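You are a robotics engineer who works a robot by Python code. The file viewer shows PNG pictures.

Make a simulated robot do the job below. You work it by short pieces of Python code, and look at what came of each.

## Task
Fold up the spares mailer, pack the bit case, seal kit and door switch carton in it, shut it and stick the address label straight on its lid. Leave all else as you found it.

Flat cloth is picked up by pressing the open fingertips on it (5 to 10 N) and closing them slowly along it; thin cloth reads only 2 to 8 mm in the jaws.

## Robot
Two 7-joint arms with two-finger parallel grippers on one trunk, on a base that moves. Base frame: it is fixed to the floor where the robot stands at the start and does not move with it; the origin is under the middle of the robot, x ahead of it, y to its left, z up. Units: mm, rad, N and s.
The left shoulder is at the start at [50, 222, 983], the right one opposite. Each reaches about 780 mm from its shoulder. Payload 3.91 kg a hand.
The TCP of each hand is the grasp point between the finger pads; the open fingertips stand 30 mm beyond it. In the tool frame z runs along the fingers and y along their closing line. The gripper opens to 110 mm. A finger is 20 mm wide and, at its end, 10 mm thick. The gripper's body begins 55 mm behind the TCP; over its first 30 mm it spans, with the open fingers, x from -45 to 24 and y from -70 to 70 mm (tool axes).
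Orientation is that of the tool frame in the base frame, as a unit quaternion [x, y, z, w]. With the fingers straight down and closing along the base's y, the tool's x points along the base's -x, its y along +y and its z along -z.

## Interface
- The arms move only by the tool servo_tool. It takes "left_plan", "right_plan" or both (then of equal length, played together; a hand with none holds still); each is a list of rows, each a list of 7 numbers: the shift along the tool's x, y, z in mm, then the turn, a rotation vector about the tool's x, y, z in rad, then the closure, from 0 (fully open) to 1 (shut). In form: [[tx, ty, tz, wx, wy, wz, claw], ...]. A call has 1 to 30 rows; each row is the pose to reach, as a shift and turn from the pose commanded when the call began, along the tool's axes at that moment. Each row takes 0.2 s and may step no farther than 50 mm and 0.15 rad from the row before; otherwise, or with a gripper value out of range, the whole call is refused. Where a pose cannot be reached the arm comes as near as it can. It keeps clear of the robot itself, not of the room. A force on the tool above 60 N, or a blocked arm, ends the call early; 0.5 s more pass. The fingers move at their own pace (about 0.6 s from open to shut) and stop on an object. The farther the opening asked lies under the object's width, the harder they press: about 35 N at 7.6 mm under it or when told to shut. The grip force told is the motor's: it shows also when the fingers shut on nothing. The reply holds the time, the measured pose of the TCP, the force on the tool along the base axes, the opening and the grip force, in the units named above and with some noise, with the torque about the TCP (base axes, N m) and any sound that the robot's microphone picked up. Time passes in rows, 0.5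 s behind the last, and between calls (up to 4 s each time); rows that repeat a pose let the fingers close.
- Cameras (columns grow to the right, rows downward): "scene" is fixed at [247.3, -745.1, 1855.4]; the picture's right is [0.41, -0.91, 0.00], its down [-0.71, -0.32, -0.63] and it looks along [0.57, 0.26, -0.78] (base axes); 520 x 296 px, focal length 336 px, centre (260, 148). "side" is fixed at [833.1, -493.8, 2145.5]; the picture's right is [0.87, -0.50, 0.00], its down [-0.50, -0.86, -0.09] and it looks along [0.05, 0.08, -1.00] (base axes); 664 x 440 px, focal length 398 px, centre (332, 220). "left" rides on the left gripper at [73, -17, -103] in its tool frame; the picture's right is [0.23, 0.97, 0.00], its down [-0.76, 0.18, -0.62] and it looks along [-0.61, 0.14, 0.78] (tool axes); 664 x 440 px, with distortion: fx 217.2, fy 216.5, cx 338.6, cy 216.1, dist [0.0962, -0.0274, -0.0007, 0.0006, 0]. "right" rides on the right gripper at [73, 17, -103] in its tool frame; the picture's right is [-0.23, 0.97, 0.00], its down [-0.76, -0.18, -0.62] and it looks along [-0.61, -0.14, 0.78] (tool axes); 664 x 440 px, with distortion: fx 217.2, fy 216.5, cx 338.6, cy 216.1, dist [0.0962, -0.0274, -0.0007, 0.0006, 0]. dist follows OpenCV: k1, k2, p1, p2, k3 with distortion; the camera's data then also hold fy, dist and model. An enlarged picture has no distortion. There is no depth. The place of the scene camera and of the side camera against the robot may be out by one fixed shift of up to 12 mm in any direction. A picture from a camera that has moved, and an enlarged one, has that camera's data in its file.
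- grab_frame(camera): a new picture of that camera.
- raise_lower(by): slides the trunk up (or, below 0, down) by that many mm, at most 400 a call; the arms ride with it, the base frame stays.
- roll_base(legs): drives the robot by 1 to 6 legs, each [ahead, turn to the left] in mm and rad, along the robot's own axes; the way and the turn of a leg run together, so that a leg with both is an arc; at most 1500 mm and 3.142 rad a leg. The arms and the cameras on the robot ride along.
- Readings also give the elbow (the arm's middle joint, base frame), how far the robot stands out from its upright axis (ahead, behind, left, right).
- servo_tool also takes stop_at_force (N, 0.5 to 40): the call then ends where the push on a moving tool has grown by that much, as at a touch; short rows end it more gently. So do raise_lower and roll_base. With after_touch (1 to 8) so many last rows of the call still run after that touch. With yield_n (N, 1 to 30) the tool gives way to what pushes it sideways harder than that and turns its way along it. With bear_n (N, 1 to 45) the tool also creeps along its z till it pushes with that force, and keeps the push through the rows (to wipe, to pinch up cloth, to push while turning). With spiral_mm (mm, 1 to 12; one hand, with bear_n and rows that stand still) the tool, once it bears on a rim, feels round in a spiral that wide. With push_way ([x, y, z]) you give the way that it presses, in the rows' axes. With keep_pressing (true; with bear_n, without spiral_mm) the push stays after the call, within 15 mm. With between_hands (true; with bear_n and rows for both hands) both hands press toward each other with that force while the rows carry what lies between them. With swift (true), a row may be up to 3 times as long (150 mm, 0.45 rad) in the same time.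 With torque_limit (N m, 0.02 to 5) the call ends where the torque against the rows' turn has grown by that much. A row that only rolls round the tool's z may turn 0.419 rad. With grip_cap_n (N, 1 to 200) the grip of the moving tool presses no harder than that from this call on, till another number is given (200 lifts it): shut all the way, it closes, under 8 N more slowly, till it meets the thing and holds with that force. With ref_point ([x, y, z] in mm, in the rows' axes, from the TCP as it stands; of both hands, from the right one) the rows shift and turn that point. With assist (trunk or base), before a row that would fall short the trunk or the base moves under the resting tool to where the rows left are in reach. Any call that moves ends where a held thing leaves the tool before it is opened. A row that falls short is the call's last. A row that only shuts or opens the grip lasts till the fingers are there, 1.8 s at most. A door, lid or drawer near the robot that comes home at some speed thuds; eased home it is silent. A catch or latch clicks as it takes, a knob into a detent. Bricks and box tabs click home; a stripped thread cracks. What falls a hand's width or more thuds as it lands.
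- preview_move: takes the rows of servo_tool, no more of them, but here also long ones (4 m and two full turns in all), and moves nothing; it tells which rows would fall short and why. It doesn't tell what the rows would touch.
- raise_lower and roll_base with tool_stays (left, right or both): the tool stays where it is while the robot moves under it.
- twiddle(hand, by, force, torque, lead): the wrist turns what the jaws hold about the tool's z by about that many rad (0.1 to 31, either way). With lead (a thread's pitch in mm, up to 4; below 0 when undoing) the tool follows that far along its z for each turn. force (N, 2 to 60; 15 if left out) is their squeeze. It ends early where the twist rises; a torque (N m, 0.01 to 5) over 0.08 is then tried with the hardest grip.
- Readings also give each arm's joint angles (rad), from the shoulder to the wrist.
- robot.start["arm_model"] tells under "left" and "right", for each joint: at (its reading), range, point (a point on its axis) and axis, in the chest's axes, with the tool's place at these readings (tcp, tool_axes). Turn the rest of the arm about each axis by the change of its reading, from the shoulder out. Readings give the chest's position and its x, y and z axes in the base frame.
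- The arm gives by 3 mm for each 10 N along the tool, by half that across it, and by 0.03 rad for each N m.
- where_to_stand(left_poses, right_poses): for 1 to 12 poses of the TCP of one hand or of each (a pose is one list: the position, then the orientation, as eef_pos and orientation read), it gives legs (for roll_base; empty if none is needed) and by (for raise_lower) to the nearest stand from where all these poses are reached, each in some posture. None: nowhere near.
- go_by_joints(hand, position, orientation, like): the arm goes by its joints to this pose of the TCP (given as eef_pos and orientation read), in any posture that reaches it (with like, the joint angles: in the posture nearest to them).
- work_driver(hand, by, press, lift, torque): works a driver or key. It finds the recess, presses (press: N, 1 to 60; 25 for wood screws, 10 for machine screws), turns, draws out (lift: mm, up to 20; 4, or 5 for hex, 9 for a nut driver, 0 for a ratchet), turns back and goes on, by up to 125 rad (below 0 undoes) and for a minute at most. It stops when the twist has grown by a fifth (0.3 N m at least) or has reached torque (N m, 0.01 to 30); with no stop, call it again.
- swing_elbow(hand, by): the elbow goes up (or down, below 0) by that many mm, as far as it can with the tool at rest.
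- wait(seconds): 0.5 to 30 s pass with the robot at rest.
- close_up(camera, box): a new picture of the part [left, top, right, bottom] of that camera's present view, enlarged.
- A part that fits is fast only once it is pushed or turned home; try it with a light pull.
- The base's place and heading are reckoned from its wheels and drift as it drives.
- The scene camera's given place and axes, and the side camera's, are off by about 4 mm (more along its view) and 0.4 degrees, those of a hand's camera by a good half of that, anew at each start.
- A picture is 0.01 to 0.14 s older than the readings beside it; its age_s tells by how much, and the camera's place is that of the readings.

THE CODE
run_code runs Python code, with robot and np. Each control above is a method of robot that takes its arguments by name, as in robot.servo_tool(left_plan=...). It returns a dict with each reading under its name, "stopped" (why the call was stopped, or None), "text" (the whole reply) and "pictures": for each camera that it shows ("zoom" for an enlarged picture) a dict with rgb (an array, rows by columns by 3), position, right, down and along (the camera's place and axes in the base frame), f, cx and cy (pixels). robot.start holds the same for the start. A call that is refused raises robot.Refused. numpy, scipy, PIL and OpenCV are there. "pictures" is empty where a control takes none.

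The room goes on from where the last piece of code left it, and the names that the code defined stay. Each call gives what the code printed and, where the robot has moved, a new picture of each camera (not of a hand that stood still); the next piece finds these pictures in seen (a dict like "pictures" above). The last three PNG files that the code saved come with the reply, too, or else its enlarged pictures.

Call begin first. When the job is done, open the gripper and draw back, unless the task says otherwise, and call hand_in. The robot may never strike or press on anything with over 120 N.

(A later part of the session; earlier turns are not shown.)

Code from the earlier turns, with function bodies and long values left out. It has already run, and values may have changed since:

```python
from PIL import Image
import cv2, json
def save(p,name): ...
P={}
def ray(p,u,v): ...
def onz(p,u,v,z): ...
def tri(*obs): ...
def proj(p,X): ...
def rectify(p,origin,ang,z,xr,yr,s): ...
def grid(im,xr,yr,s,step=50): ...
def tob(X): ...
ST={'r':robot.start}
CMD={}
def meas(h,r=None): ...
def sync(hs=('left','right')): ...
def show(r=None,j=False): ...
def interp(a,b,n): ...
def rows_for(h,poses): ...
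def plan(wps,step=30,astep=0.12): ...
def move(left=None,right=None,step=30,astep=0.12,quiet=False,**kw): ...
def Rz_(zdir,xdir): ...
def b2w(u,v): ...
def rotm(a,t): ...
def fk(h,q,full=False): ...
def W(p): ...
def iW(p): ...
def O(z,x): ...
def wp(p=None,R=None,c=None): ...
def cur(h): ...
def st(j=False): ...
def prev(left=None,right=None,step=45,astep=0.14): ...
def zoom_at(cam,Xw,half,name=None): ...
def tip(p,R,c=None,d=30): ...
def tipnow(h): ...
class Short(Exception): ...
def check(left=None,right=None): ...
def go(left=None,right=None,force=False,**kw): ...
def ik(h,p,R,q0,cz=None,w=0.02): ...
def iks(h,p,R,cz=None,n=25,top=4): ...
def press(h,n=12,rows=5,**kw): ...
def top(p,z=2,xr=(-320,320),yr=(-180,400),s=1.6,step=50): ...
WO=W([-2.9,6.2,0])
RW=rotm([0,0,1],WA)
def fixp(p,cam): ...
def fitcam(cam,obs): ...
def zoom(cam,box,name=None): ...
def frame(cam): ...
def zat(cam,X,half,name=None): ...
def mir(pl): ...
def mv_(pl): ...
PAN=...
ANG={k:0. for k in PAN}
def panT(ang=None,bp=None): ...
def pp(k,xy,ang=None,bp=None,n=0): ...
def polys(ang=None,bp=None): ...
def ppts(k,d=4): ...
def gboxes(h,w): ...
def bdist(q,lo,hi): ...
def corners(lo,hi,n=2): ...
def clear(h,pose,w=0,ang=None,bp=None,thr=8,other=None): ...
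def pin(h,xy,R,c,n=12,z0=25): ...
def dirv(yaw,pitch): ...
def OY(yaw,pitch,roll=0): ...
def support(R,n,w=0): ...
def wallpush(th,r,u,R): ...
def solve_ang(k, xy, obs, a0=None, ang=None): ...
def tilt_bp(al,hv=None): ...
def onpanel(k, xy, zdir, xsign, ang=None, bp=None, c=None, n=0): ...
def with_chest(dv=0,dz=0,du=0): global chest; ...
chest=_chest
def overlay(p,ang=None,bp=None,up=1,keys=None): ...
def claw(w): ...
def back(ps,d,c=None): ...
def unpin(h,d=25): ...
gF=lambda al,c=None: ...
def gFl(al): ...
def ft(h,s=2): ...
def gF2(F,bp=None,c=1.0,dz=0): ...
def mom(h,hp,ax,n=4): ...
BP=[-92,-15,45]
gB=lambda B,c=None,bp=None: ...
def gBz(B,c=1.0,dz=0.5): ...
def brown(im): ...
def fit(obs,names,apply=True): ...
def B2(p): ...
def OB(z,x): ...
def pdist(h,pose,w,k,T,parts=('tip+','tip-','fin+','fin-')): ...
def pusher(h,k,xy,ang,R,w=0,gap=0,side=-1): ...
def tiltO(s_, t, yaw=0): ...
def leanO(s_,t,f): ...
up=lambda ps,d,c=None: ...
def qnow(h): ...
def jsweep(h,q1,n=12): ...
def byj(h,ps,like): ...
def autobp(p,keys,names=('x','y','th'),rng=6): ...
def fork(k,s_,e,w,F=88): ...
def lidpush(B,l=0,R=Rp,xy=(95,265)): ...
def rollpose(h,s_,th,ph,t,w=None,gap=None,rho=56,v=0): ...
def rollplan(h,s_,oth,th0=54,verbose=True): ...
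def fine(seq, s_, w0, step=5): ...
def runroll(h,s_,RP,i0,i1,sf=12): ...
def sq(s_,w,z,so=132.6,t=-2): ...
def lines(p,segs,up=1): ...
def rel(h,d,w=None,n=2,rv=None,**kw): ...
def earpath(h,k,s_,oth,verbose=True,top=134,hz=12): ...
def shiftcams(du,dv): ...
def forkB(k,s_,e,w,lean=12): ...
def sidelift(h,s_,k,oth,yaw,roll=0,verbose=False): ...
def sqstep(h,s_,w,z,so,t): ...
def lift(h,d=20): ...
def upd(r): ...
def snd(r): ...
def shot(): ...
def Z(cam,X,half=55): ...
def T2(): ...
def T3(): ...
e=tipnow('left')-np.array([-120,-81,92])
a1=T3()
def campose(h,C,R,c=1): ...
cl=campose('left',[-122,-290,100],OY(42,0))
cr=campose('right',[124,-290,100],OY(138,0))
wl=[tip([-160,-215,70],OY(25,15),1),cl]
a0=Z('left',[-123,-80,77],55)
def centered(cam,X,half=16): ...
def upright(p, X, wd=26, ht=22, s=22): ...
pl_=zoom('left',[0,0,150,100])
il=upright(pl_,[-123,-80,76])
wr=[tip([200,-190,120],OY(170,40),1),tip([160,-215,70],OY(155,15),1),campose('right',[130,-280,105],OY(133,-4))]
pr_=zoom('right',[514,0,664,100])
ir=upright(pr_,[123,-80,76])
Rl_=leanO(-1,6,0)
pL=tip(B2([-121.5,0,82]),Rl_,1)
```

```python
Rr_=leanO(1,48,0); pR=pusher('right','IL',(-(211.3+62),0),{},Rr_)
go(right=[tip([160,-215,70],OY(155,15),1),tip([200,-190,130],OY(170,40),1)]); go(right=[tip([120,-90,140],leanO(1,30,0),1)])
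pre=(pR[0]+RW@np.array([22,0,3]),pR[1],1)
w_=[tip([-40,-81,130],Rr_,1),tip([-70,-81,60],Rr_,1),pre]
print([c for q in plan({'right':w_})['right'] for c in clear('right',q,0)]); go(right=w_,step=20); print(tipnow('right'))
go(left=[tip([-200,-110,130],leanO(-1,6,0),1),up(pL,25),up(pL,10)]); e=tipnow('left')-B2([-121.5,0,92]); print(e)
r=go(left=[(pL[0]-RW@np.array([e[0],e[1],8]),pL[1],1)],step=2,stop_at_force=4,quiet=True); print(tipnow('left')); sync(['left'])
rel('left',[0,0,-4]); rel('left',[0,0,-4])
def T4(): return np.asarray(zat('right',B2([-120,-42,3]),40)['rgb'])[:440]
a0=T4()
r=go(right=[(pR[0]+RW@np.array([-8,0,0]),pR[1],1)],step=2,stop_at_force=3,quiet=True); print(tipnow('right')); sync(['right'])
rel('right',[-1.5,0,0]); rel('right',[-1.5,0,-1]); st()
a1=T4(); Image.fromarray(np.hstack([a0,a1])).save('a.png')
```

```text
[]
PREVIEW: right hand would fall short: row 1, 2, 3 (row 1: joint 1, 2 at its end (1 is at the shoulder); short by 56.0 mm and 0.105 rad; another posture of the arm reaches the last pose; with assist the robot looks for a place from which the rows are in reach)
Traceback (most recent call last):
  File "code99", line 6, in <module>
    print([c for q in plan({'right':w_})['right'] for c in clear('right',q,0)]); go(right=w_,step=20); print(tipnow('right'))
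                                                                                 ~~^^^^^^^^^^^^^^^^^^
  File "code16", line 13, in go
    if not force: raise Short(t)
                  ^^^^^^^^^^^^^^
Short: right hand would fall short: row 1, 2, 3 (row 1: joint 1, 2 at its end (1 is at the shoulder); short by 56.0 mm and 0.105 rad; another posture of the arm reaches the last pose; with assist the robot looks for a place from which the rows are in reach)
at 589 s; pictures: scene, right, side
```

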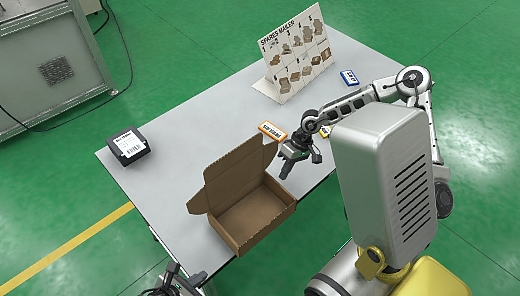

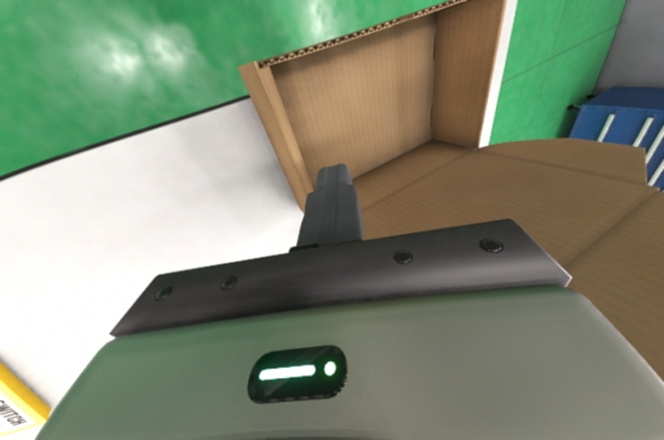

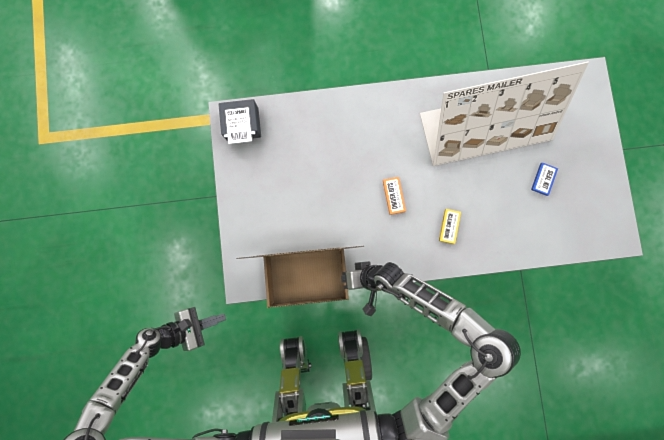

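```python
def unflip(h):
    s_=1 if h=='right' else -1; c=iW(chest()[0])
    Rt=O([-0.2*s_,0,-1],[-s_,0,0]); tg=tip([c[0]+s_*425,c[1]+280,c[2]-125],Rt)
    go(**{h:[tg]}); q0=qnow(h); print(np.round(q0,2))
    if q0[0]<0.6:
        q1,e,el,wr=ik(h,tg[0],tg[1],[q0[0]+np.pi,np.pi-q0[1],q0[2]-np.pi,*q0[3:]]); print(np.round(q1,2).tolist(),e); jsweep(h,q1,5); assert e<1e-3
        byj(h,tg,q1)
st(True)
go(right=[tip([250,-150,190],O([-0.3,0,-1],[-0.7,-0.7,0]),1)]); unflip('right'); st(True)
go(right=[tip([230,-130,160],O([-0.3,0,-1],[-0.7,-0.7,0]),1),tip([120,-90,140],leanO(1,30,0),1)])
go(right=w_,step=20); print(tipnow('right'))
go(left=[tip([-200,-110,130],leanO(-1,6,0),1),up(pL,25),up(pL,10)]); e=tipnow('left')-B2([-121.5,0,92]); print(e)
r=go(left=[(pL[0]-RW@np.array([e[0],e[1],8]),pL[1],1)],step=2,stop_at_force=4,quiet=True); print(tipnow('left')); sync(['left'])
rel('left',[0,0,-4]); rel('left',[0,0,-4])
def T4(): return np.asarray(zat('right',B2([-120,-42,3]),40)['rgb'])[:440]
a0=T4()
r=go(right=[(pR[0]+RW@np.array([-8,0,0]),pR[1],1)],step=2,stop_at_force=3,quiet=True); print(tipnow('right')); sync(['right'])
rel('right',[-1.5,0,0]); rel('right',[-1.5,0,-1]); st()
a1=T4(); Image.fromarray(np.hstack([a0,a1])).save('a.png')
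```

```text
left tcp [-273.9 -173.9  139.2] z [0.75, 0.14, -0.64] x [0.63, 0.11, 0.76] F [-0.2 -0.2  0. ] w 0.0 gf 27.3 elb [-462.2 -376.1  484.4] ('q', [-0.499, 2.182, -0.244, 2.009, 0.178, 0.721, -2.231])
right tcp [131.8 -91.5 165.9] z [-0.5, -0.0, -0.87] x [-0.0, -1.0, 0.01] F [-0.6  0.6 -1.1] w 0.2 gf 27.1 elb [ 412.9 -262.6  473.1] ('q', [-0.942, 2.426, 0.679, 1.913, -0.709, 0.674, -2.581])
t 588.7 stopped None chest [   9.6 -515.2  348.4]
[ 0.3  2.3 -0.6  2.  -0.7  1.2 -1.7]
[2.37, 1.81, -1.91, 2.01, -1.33, 1.99, -1.22] 2.8180874337508808e-05
   [ 433.3 -235.7  223.8] wrist [ 476.3 -234.6  439.6] elb [ 456.2 -504.8  539. ]
   [ 452.7 -273.3  219.6] wrist [ 518.  -284.9  429.3] elb [ 483.7 -569.3  464.9]
   [ 444.4 -279.9  201. ] wrist [ 527.6 -290.8  404.3] elb [ 504.1 -577.6  381.4]
   [ 432.1 -261.4  197.5] wrist [ 510.7 -263.8  402.9] elb [ 517.8 -541.   322.4]
   [ 435.  -235.5  223.1] wrist [ 478.1 -235.5  438.8] elb [ 525.6 -487.5  306.3]
None
left tcp [-273.2 -173.6  138.5] z [0.75, 0.14, -0.64] x [0.63, 0.11, 0.76] F [-0.1 -0.   0.8] w 0.0 gf 27.4 elb [-462.3 -375.   485.6] ('q', [-0.49, 2.185, -0.248, 2.012, 0.18, 0.724, -2.227])
right tcp [ 442.  -235.8  252.8] z [-0.2, 0.0, -0.98] x [-0.98, 0.0, 0.2] F [-0.8 -0.4  0.2] w 0.2 gf 28.1 elb [ 526.1 -491.3  313. ] ('q', [2.229, 1.799, -1.787, 2.012, -1.306, 1.955, -1.227])
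t 596.3 stopped None chest [  10.1 -514.9  346.5]
[-90.5 -81.1  19.8]
[-1.   1.4 -2.4]
[-121.3  -80.6   81. ]
left tip [-121.3  -80.6   81. ] F [-0.4  0.4  0.9] w 0.0 gf 27.2
left tip [-121.3  -80.6   81.1] F [-1.3 -0.3  0.2] w 0.0 gf 27.3
[-111.6  -79.8   17.8]
right tip [-113.9  -79.8   17.9] F [ 1.4 -0.5  0.4] w 0.2 gf 27.5
right tip [-114.1  -79.    16.6] F [1.5 0.3 1.2] w 0.2 gf 26.7
left tcp [-124.2  -80.8  111.3] z [0.1, 0.0, -1.0] x [-0.0, -1.0, -0.0] F [-0.7 -0.2  0.3] w 0.0 gf 27.0 elb [-361.3 -225.8  419.6] 
right tcp [-91.9 -79.1  36.8] z [-0.74, 0.0, -0.67] x [-0.0, -1.0, -0.0] F [1.5 0.3 1.2] w 0.2 gf 26.7 elb [ 295.7 -176.9  275.8] 
t 617.1 stopped None chest [  10.2 -515.1  329.2]
at 617 s; pictures: scene, right, left, side, a.png
```

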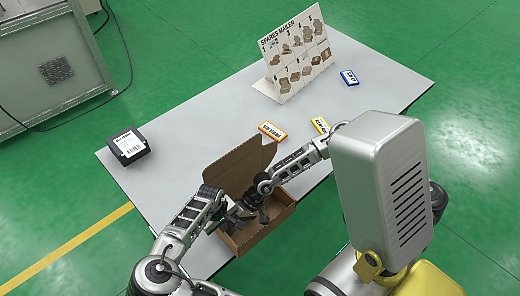

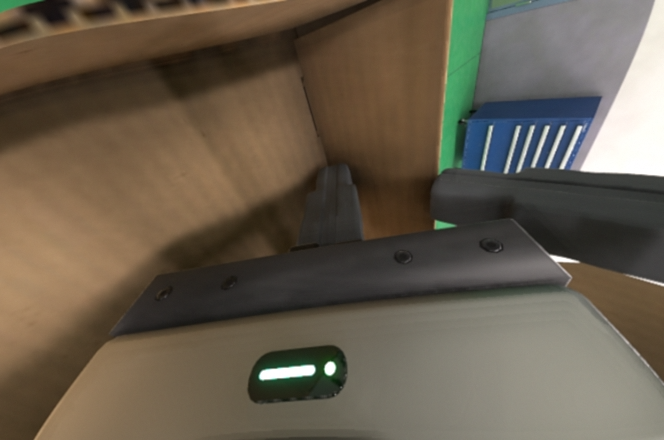

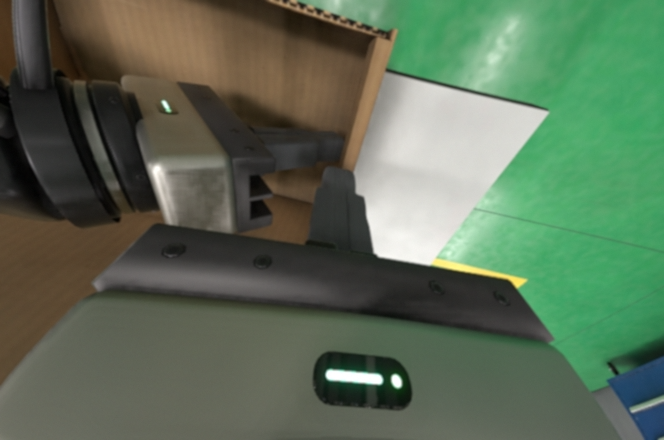

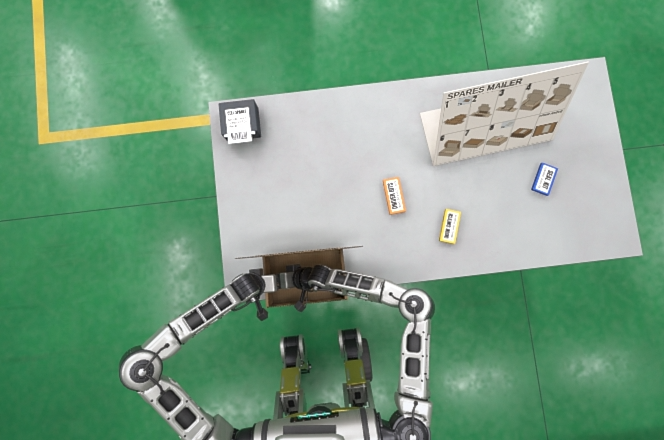

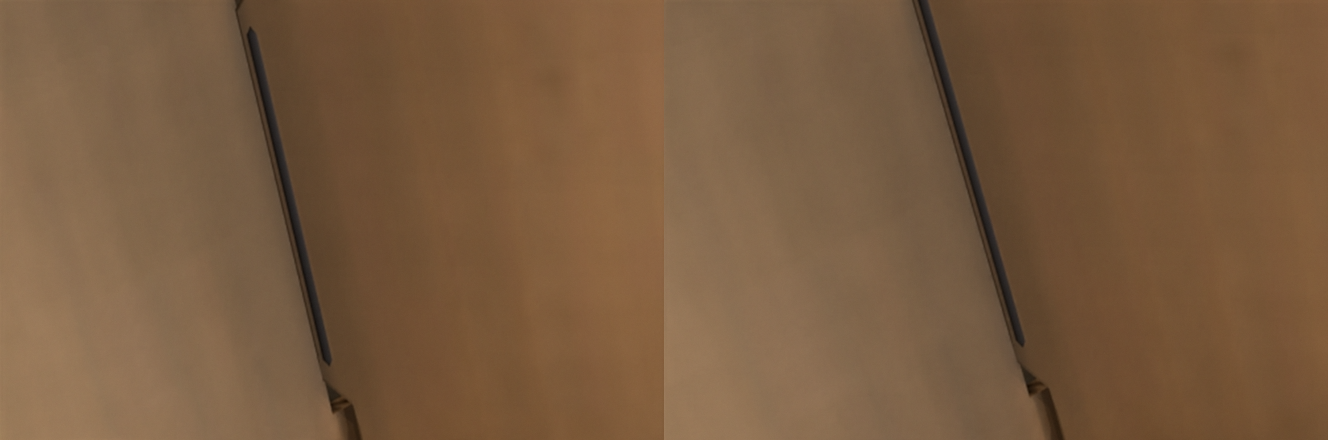

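```python
st(True)
print(tipnow('left'), tipnow('right'))
import inspect
```

```text
left tcp [-124.2  -80.8  111.3] z [0.1, 0.0, -1.0] x [-0.0, -1.0, -0.0] F [-0.7 -0.2  0.3] w 0.0 gf 27.0 elb [-361.3 -225.8  419.6] ('q', [-1.176, 2.58, 0.958, 1.799, -1.253, 1.044, -2.114])
right tcp [-91.9 -79.1  36.8] z [-0.74, 0.0, -0.67] x [-0.0, -1.0, -0.0] F [1.5 0.3 1.2] w 0.2 gf 26.7 elb [ 295.7 -176.9  275.8] ('q', [1.407, 0.304, -1.904, 1.513, -1.185, 0.424, -2.255])
t 617.1 stopped None chest [  10.2 -515.1  329.2]
[-121.2  -80.7   81.4] [-114.1  -79.    16.6]
at 617 s; pictures: none, as the robot has not moved
```

```python
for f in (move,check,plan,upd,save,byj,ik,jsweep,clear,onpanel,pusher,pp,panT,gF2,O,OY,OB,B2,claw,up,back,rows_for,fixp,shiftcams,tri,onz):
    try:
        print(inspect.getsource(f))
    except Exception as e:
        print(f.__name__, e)
print(PAN); print(ANG,BP)
print(robot.start['arm_model']['left'])
ps=frame('side'); pr=frame('right'); pl_=frame('left')
save(np.concatenate([np.asarray(pl_['rgb']),np.asarray(pr['rgb'])],1),'a.png')
z=zat('side',[0,-40,40],75,'b')
z=zat('scene',[0,-40,40],75,'c')
```

```text
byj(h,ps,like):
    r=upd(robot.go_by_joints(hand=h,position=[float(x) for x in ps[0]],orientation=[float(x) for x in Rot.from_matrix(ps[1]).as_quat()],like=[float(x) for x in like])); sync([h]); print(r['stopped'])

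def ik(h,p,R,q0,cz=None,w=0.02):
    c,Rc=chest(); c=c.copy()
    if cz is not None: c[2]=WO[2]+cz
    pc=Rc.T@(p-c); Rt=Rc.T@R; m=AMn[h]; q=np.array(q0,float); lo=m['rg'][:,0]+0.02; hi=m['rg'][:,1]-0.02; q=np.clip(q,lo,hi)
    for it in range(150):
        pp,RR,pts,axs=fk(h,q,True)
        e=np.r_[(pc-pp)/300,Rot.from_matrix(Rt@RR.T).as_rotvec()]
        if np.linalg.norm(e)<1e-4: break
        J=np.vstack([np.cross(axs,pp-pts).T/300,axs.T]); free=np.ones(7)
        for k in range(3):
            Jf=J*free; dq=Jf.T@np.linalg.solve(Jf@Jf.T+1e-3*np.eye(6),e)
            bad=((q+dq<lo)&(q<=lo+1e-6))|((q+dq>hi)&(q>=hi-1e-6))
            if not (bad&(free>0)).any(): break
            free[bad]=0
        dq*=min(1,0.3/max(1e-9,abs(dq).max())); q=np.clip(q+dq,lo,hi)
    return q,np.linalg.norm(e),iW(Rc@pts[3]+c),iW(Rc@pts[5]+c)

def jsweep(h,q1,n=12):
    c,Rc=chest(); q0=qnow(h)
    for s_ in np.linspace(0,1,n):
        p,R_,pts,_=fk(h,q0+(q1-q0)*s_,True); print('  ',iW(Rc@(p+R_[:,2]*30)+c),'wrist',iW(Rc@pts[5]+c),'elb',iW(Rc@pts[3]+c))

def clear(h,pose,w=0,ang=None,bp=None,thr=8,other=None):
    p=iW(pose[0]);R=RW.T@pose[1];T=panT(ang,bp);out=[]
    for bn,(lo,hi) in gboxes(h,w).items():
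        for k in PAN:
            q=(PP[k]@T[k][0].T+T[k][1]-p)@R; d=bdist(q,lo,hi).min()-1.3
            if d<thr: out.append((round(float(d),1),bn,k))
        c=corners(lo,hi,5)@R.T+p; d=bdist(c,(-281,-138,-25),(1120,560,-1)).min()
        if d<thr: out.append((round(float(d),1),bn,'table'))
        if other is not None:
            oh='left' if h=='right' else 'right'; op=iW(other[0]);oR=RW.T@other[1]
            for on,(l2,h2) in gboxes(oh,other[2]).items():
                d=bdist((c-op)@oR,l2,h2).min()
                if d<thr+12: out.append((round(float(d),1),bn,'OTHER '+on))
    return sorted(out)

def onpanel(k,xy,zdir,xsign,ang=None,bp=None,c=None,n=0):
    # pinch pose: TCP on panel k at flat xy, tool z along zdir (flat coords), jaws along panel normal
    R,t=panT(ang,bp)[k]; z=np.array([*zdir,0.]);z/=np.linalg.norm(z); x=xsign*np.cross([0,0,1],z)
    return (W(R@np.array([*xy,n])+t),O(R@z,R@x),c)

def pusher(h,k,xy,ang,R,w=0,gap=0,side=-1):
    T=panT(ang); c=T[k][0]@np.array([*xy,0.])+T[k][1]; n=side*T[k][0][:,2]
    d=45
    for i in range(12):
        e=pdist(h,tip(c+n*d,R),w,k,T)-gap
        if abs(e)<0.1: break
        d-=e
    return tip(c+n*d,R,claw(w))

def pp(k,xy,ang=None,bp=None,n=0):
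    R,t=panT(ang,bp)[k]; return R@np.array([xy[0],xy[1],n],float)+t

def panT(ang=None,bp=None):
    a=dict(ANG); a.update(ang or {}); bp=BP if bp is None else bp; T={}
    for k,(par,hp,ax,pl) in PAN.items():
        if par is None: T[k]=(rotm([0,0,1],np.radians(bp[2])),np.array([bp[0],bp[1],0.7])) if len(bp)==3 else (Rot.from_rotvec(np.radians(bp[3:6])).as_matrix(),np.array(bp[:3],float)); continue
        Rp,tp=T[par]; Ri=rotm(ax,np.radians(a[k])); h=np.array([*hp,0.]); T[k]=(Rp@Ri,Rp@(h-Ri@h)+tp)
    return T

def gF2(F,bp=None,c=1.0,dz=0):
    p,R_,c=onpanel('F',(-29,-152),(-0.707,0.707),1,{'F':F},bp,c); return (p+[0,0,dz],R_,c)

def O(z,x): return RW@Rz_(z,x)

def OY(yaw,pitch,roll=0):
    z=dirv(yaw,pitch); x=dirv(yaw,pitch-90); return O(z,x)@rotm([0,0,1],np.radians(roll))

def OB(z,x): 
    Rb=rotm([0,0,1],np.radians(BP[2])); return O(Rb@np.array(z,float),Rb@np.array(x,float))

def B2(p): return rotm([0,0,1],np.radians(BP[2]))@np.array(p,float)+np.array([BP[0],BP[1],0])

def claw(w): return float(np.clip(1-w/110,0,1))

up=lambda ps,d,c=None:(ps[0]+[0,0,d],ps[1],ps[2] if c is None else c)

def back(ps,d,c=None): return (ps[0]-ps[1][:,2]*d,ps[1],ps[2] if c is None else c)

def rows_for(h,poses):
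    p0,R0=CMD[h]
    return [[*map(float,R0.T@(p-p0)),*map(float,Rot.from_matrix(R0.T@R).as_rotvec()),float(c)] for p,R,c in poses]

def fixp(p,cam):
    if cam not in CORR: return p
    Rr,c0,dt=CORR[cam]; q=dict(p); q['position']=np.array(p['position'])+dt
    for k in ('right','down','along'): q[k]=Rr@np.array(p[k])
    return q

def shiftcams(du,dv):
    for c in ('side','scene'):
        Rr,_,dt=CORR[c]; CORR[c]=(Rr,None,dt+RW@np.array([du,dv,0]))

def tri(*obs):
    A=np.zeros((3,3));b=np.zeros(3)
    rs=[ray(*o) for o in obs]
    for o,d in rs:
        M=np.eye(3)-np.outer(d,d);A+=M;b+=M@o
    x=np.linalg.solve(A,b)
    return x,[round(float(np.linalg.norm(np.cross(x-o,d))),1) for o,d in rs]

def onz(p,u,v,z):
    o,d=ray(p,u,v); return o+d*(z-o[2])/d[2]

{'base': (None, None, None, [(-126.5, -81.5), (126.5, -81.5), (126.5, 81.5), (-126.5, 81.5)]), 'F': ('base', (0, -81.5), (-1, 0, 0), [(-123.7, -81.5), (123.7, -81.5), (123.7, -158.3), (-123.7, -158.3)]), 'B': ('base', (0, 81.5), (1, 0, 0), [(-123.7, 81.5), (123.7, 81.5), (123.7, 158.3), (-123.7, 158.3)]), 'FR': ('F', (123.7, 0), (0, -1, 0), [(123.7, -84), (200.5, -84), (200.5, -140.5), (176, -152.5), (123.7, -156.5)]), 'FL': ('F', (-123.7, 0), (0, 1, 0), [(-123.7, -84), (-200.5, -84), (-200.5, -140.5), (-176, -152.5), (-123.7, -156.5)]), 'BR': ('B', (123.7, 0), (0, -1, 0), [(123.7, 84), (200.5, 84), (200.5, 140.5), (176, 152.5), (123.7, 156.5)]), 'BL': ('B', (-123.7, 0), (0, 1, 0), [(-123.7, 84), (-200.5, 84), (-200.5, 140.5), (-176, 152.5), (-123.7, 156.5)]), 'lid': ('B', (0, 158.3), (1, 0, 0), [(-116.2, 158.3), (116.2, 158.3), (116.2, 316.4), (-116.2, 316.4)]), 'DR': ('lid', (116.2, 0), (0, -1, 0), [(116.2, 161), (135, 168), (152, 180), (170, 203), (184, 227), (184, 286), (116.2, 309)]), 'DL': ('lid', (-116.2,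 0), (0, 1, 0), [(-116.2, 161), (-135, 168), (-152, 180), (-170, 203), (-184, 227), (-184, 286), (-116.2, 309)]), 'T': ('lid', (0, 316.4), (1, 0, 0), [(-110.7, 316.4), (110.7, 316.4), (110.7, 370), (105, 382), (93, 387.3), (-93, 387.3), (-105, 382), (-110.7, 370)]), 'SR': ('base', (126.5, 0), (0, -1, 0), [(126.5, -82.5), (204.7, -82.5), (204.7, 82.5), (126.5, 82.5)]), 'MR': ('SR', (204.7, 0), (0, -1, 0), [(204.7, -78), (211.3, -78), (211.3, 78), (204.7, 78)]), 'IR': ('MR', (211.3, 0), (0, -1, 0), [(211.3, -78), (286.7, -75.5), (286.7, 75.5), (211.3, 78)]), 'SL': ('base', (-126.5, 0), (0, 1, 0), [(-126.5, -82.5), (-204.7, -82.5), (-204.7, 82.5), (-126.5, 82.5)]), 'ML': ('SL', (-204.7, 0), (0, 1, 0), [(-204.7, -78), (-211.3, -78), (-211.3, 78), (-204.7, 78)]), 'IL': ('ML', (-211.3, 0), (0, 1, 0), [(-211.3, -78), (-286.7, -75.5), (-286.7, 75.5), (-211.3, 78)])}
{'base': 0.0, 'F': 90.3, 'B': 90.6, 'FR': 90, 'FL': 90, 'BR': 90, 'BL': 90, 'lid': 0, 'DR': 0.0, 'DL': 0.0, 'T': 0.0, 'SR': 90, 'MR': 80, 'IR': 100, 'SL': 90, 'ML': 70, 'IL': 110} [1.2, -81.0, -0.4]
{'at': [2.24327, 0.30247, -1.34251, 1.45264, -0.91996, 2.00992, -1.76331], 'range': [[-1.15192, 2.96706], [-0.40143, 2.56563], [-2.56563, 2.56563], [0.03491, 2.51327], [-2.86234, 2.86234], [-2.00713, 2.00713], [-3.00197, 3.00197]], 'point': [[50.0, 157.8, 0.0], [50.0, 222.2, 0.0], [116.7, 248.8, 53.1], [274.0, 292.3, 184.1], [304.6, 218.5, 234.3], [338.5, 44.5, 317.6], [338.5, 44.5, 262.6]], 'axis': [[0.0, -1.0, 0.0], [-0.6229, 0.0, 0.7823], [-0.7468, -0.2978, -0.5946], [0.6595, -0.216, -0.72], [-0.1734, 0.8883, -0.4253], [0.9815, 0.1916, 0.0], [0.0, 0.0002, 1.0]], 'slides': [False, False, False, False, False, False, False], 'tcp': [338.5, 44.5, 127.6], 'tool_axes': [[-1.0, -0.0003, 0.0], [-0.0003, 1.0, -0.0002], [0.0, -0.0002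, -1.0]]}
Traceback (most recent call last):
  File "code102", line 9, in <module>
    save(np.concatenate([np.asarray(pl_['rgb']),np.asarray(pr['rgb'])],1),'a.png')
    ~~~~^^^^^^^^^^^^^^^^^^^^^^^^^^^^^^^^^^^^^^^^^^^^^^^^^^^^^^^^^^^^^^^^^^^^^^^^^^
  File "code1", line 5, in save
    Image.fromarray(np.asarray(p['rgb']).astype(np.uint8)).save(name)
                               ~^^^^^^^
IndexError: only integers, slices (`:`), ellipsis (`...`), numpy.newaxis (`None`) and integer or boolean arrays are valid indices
at 617 s; pictures: none, as the robot has not moved
```

```python
def sv(a,name): Image.fromarray(np.asarray(a).astype(np.uint8)).save(name)
sv(np.concatenate([np.asarray(pl_['rgb']),np.asarray(pr['rgb'])],1),'a.png')
z=zat('side',[0,-40,40],75,'b')
z=zat('scene',[0,-40,40],75,'c')
```

```text
at 617 s; pictures: a.png, b.png, c.png
```

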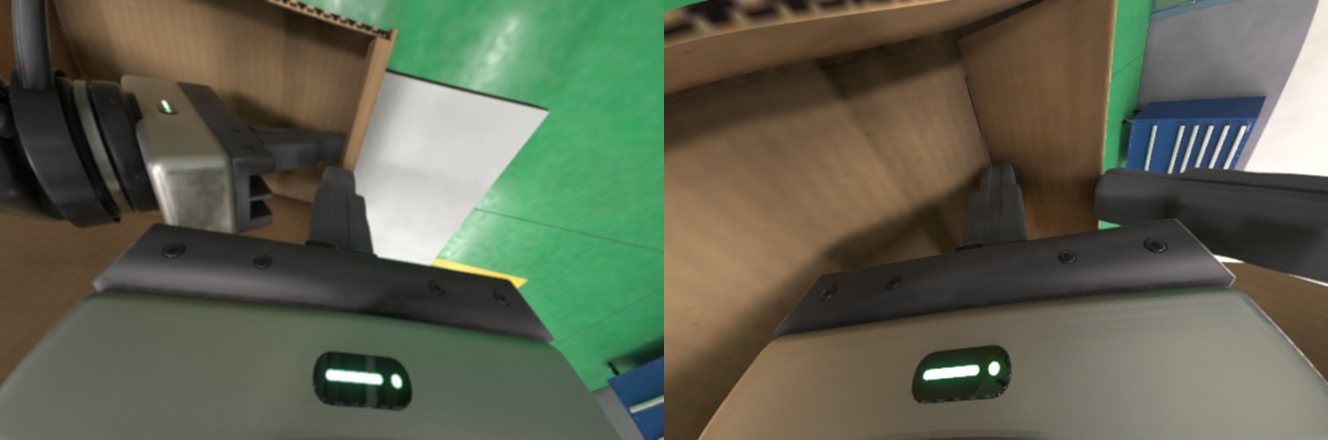

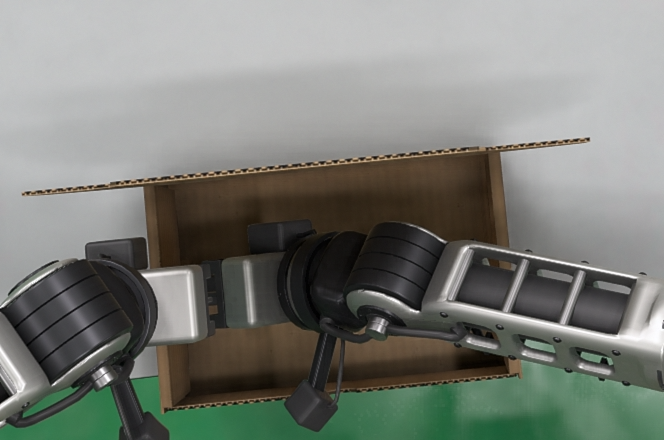

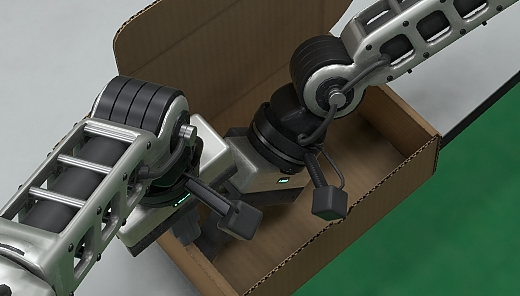

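```python
sync()
rel('right',[5,0,1])
Rl_=leanO(-1,6,0)
go(left=[tip([-130,-81,130],Rl_), tip([-260,-150,190],leanO(-1,10,0))],force=True)
st(True)
unflip('left'); st(True)
```

```text
right tip [-109.7  -80.5   18.1] F [ 0.7  0.8 -1.1] w 0.2 gf 27.4
left tcp [-265.1 -149.8  219.4] z [0.18, 0.0, -0.98] x [-0.01, -1.0, -0.0] F [0.4 0.3 0.1] w 0.0 gf 27.5 elb [-484.2 -371.8  420.3] ('q', [-0.752, 1.983, 0.88, 2.047, -1.14, 1.388, -2.414])
right tcp [-87.2 -80.2  38. ] z [-0.74, 0.0, -0.67] x [-0.01, -1.0, 0.0] F [-0.1  0.3  0.2] w 0.2 gf 27.4 elb [ 302.6 -175.1  278.6] ('q', [1.405, 0.319, -1.901, 1.524, -1.183, 0.428, -2.264])
t 619.7 stopped None chest [   9.3 -513.8  329.7]
[-0.5  1.4  0.9  2.  -1.4  2.  -1.2]
[2.62, 1.78, -2.16, 2.0, -1.35, 1.99, -1.21] 2.105753705660535e-05
   [-414.9 -232.9  205.5] wrist [-458.3 -231.8  421.1] elb [-507.3 -482.6  286.6]
   [-394.1 -208.5  222.9] wrist [-418.8 -204.7  441.4] elb [-509.6 -446.2  311.8]
   [-411.2 -214.3  240.5] wrist [-414.9 -210.7  460.5] elb [-510.7 -455.4  340.7]
   [-432.1 -234.5  234.3] wrist [-442.5 -232.   454.1] elb [-510.6 -484.8  332.2]
   [-415.6 -233.9  204.7] wrist [-458.8 -233.8  420.4] elb [-507.3 -485.7  287.7]
None
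left tcp [-422.1 -235.3  233.5] z [0.2, -0.0, -0.98] x [0.98, 0.0, 0.2] F [0.4 0.1 0.4] w 0.0 gf 27.5 elb [-514.4 -489.6  297.2] ('q', [2.096, 1.698, -1.644, 1.963, -1.248, 1.95, -1.211])
right tcp [-87.1 -80.4  38.2] z [-0.74, 0.0, -0.67] x [-0.01, -1.0, 0.0] F [-0.2 -0.4 -0.6] w 0.2 gf 27.2 elb [ 304.1 -174.9  273. ] ('q', [1.484, 0.326, -1.925, 1.567, -1.145, 0.426, -2.232])
t 629.0 stopped None chest [   9.7 -514.4  307. ]
at 629 s; pictures: scene, right, left, side
```

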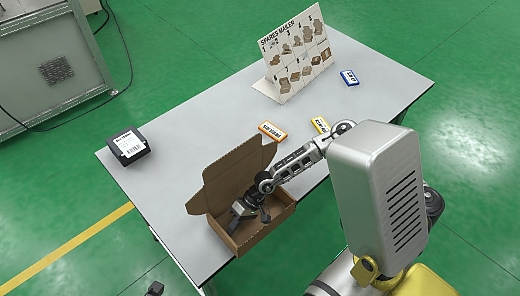

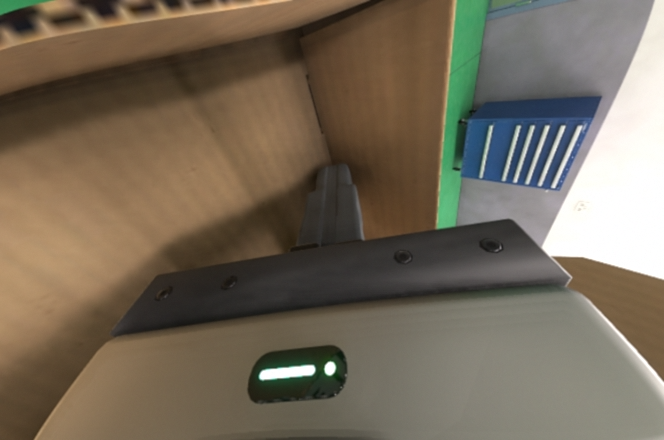

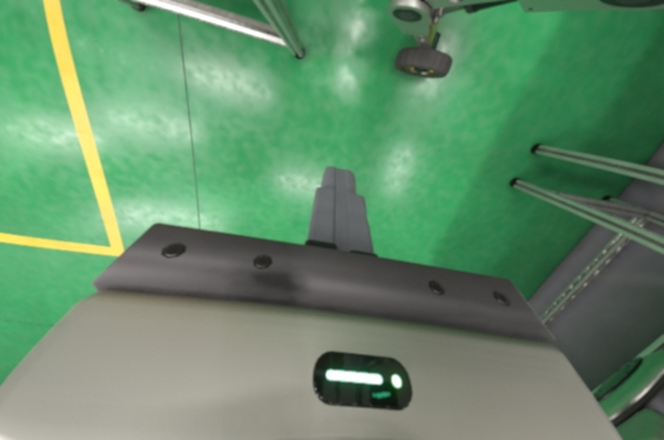

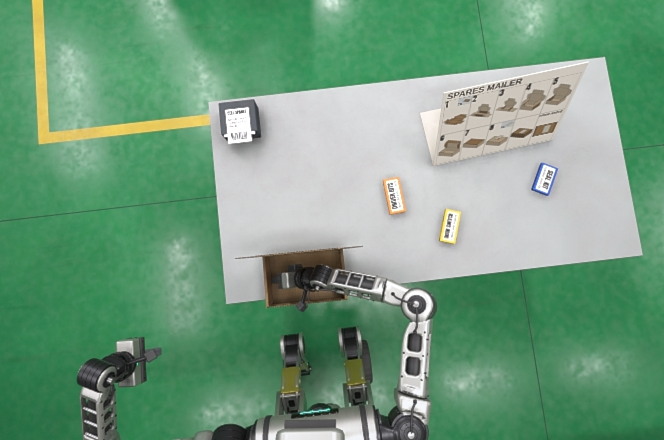

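```python
z=zat('side',[0,-60,60],60); P['z']=z
im=overlay(z,keys=['F','B','SL','SR','ML','MR','lid','DL','DR','T'])
sv(np.concatenate([np.asarray(z['rgb']),im],0),'a.png'); print(np.shape(z['rgb']))
sv(T4(),'b.png')
```

```text
(440, 664, 3)
at 629 s; pictures: a.png, b.png
```

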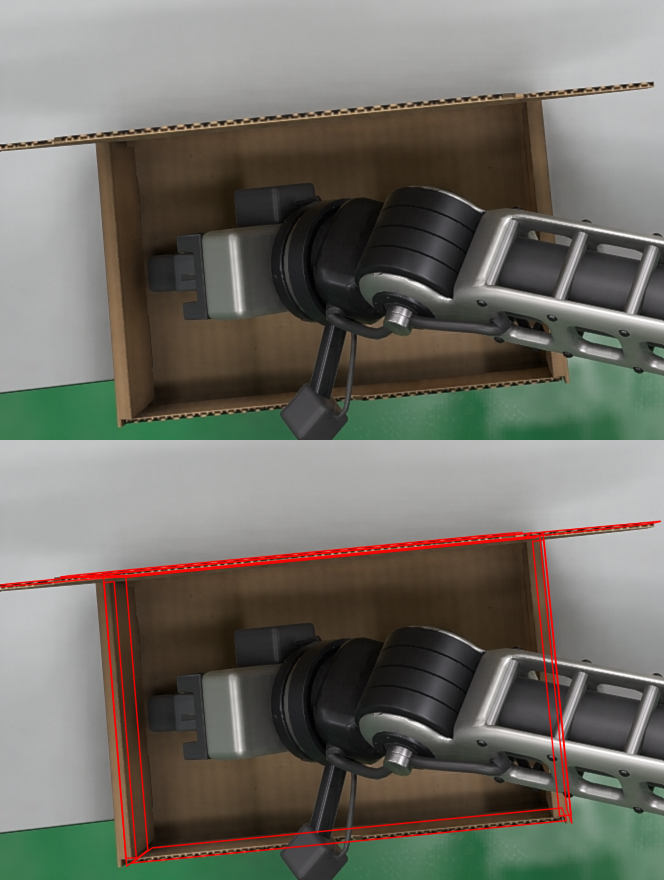

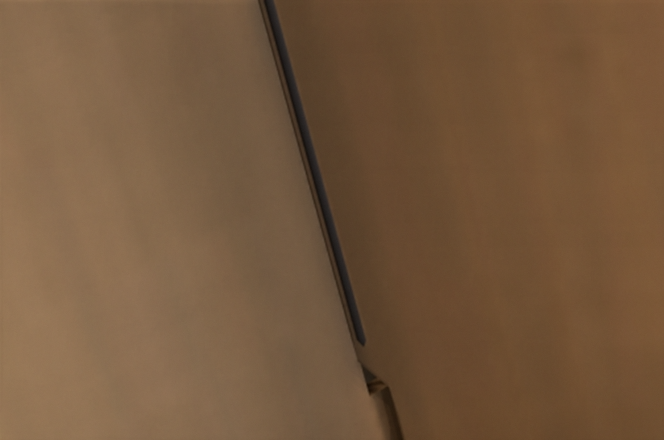

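```python
z=P['z']
fit([(z,(119,427),'SL',(-204.7,-82.5,-1.3)),(z,(96,141),'SL',(-204.7,80,-1.3)),(z,(567,383),'SR',(204.7,-82.5,-1.3)),(z,(540,99),'SR',(204.7,80,-1.3))],['x','y','th'])
print(BP)
Rl_=leanO(-1,6,0)
ok=check(left=[tip([-300,-170,190],leanO(-1,10,0)),tip(B2([-123,0,120]),Rl_),tip(B2([-123,0,70]),Rl_)]); print(ok)
print(clear('left',tip(B2([-123,0,81]),Rl_),0,other=(*CMD['right'],0)))
```

```text
{'x': -1.9, 'y': -81.7, 'th': -0.5} res [-0.7  0.6 -0.3 -0.6  1.   1.1 -0.  -1.2]
[np.float64(-1.9460699714854686), np.float64(-81.65094081571593), np.float64(-0.4513063879757033)]
(True, 'every row is in reach')
[(-1.2, 'tip-', 'IL'), (-1.2, 'tip-', 'ML'), (0.3, 'tip+', 'ML'), (0.4, 'tip+', 'SL'), (1.4, 'tip+', 'IL'), (2.8, 'tip-', 'SL')]
at 629 s; pictures: scene, side
```

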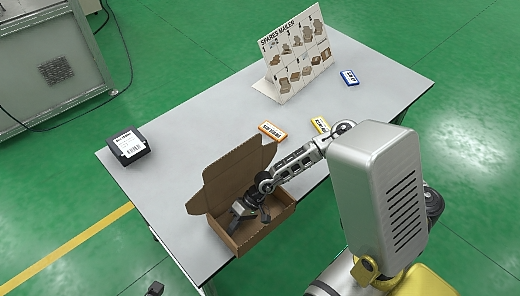

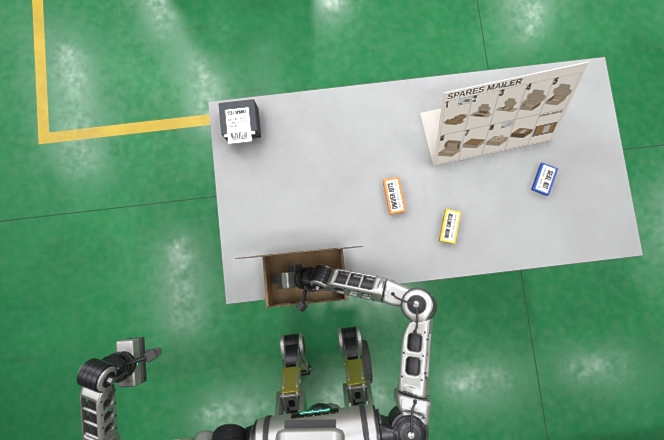

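```python
go(left=[tip([-300,-170,190],leanO(-1,10,0)),tip(B2([-135,0,125]),Rl_),tip(B2([-123.5,0,92]),Rl_)])
st(True)
go(left=[tip(B2([-123.5,0,76]),Rl_)],step=2,stop_at_force=3,quiet=True)
print(tipnow('left'))
press('left',15,4); st(True); print(tipnow('left'))
```

```text
left tcp [-126.5  -78.2  120.6] z [0.1, -0.0, -0.99] x [-0.01, -1.0, 0.0] F [-0.4  0.4  1. ] w 0.0 gf 27.4 elb [-386.8 -231.2  346.7] ('q', [1.742, 0.679, -1.789, 1.796, -1.412, 1.344, -2.08])
right tcp [-87.  -80.4  37.9] z [-0.74, 0.0, -0.67] x [-0.01, -1.0, 0.0] F [-0.6 -0.5 -0.6] w 0.2 gf 27.5 elb [ 302.  -172.6  275.7] ('q', [1.477, 0.325, -1.925, 1.564, -1.147, 0.422, -2.238])
t 634.0 stopped None chest [   9.2 -515.1  309.3]
[-125.1  -78.2   80.7]
[]
left tcp [-125.8  -78.4  110.9] z [0.11, 0.0, -0.99] x [-0.01, -1.0, -0.0] F [-3.  -1.9 14.7] w 0.0 gf 27.1 elb [-390.9 -232.2  341.8] ('q', [1.717, 0.679, -1.794, 1.794, -1.435, 1.326, -2.082])
right tcp [-87.5 -80.4  37.5] z [-0.74, 0.0, -0.67] x [-0.0, -1.0, -0.0] F [ 0.4  0.3 -0.2] w 0.2 gf 27.8 elb [ 302.  -172.6  275.7] ('q', [1.475, 0.325, -1.925, 1.562, -1.147, 0.422, -2.239])
t 637.1 stopped None chest [   9.8 -514.7  310.1]
[-122.7  -78.4   81.1]
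at 637 s; pictures: scene, left, side
```

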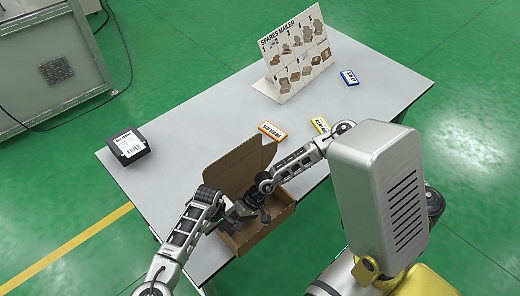

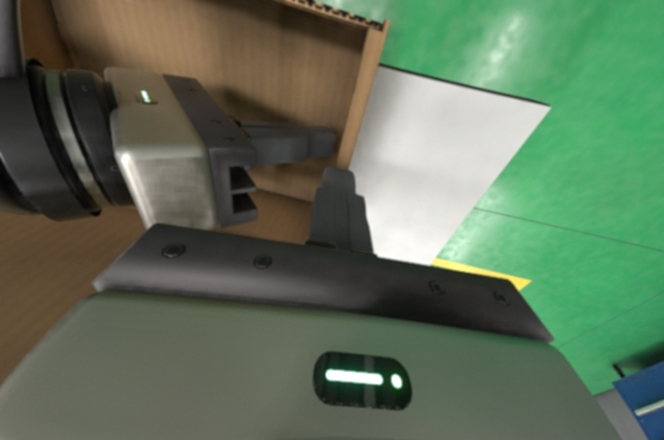

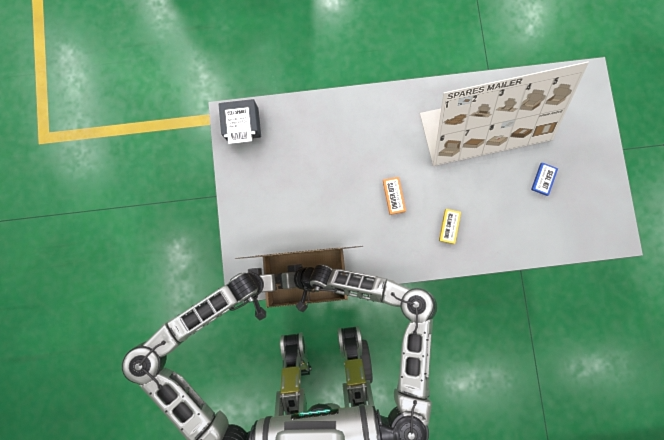

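```python
press('left',25,3)
ims=[T4()]
for i in range(4):
    r=rel('right',[-2,0,0],n=2)
    print('   left F',RW.T@np.array(r['left_contact_force']),tipnow('left'))
    if abs((RW.T@np.array(r['right_contact_force']))[0])>5: break
ims.append(T4())
sv(np.concatenate(ims,1),'a.png')
```

```text
[]
right tip [-110.4  -79.6   18.6] F [-0.1 -0.4 -0.7] w 0.2 gf 26.9
   left F [-6.7 -3.7 23.5] [-122.6  -78.3   81. ]
right tip [-113.7  -79.    17.9] F [-0.2  0.2  0.4] w 0.2 gf 27.2
   left F [-6.9 -2.9 24.1] [-122.6  -78.3   81. ]
right tip [-114.1  -78.8   18.7] F [ 4.4 -1.1  1.3] w 0.2 gf 27.6
   left F [-7.5 -3.5 24.7] [-122.5  -78.3   81. ]
right tip [-114.5  -78.7   18.7] F [ 7.1 -1.6  1.7] w 0.2 gf 27.5
   left F [-8.3 -3.1 23.6] [-122.5  -78.3   81. ]
at 641 s; pictures: scene, right, side, a.png
```

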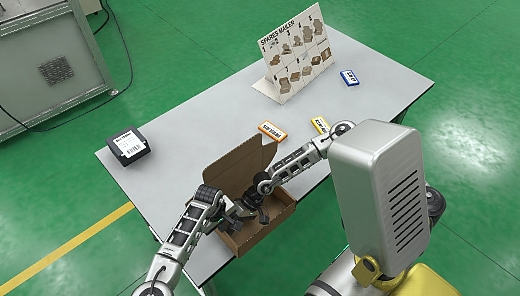

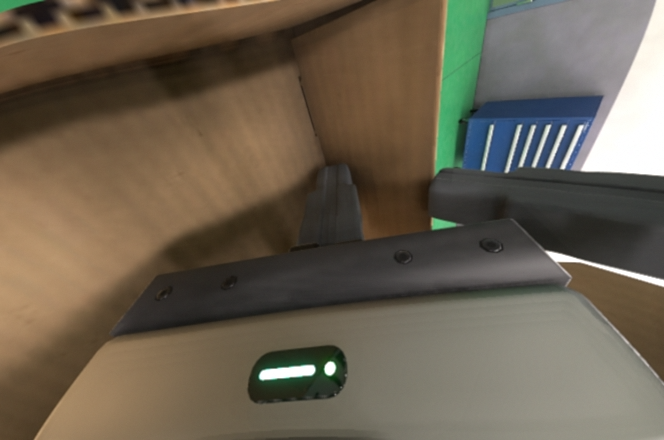

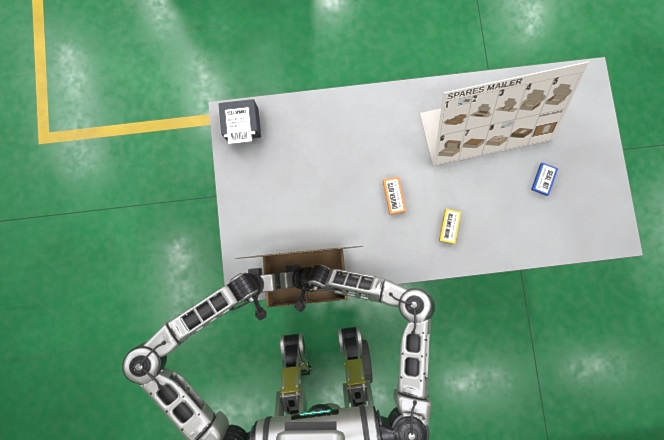

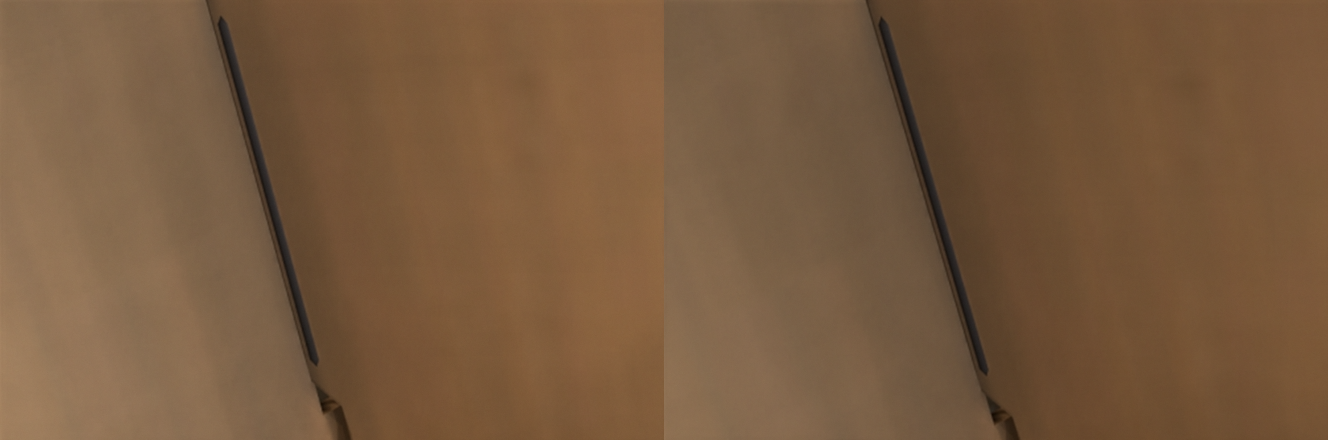

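```python
ims=[]
for i in range(4):
    r=rel('right',[-2,0,0],n=2)
    print('   left F',RW.T@np.array(r['left_contact_force']),tipnow('left'))
    if i==1: ims.append(T4())
    if abs((RW.T@np.array(r['right_contact_force']))[0])>15 or r.get('heard'): break
ims.append(T4())
sv(np.concatenate(ims,1),'a.png')
```

```text
right tip [-114.7  -79.9   18.2] F [10.6 -2.   2.3] w 0.2 gf 27.3
   left F [-7.3 -2.7 23.1] [-122.5  -78.4   81. ]
right tip [-115.2  -79.9   18.2] F [14.1 -2.   4.9] w 0.2 gf 27.3
   left F [-8.1 -2.6 23. ] [-122.6  -78.3   81. ]
right tip [-116.5  -79.2   17.8] F [17.  -1.7  5.2] w 0.2 gf 26.9
   left F [-7.3 -2.8 23.6] [-122.6  -78.3   80.9]
at 642 s; pictures: scene, side, a.png
```

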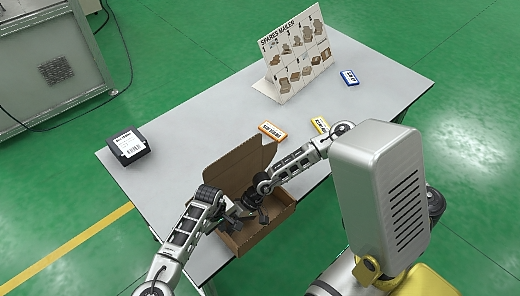

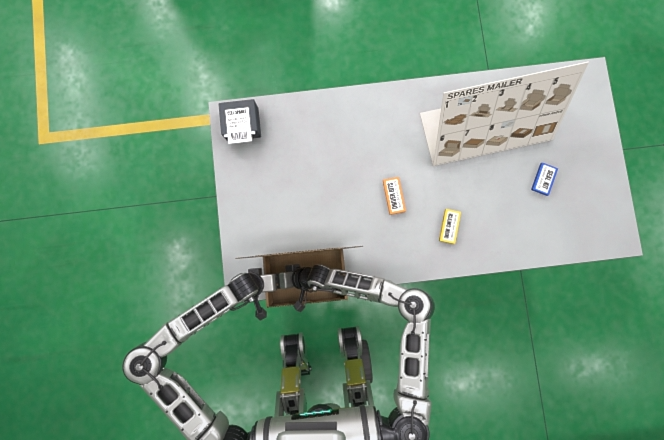

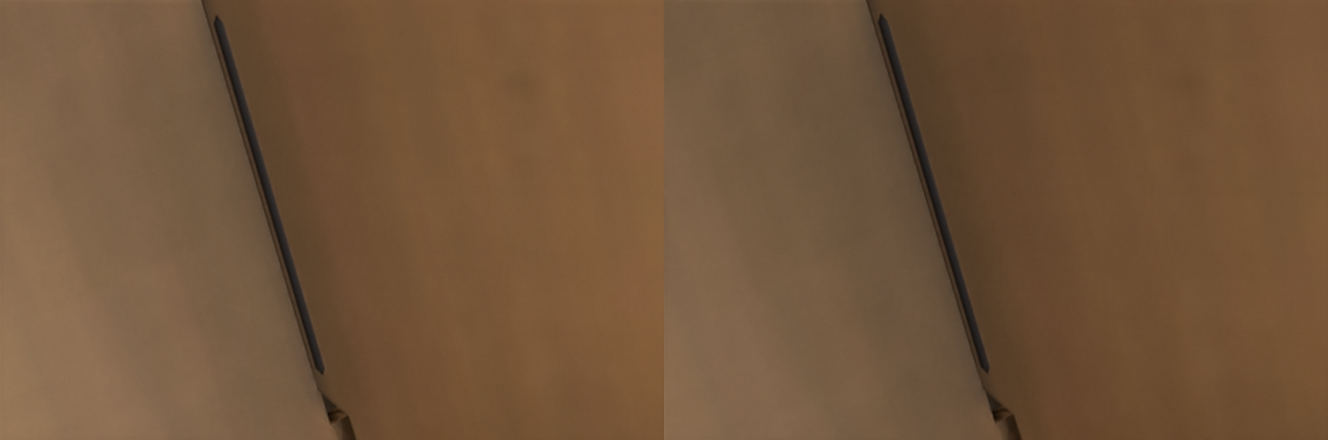

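```python
def FF():
    r=ST['r']; print('  L',tipnow('left'),RW.T@np.array(r['left_contact_force']),' R',tipnow('right'),RW.T@np.array(r['right_contact_force']))
ims=[]
for i in range(2):
    r=rel('right',[-2,0,0.7],n=2); FF()
ims.append(T4())
press('left',14,4); FF()
ims.append(T4())
sv(np.concatenate(ims,1),'a.png')
```

```text
right tip [-115.7  -79.5   17.4] F [20.4 -2.   2.9] w 0.2 gf 27.1
  L [-123.   -78.1   81. ] [-10.6  -2.   23.1]  R [-115.7  -79.5   17.4] [20.4 -2.   2.9]
HEARD click, click t 643.6
right tip [-119.9  -79.    18. ] F [17.8 -1.6  1.1] w 0.2 gf 27.3
  L [-126.4  -76.9   78.7] [-10.4  -2.1  21. ]  R [-119.9  -79.    18. ] [17.8 -1.6  1.1]
[]
  L [-127.9  -77.5   79. ] [-8.5 -0.5 12. ]  R [-121.   -78.2   17.8] [13.9  0.1  0.5]
at 645 s; pictures: scene, right, side, a.png
```

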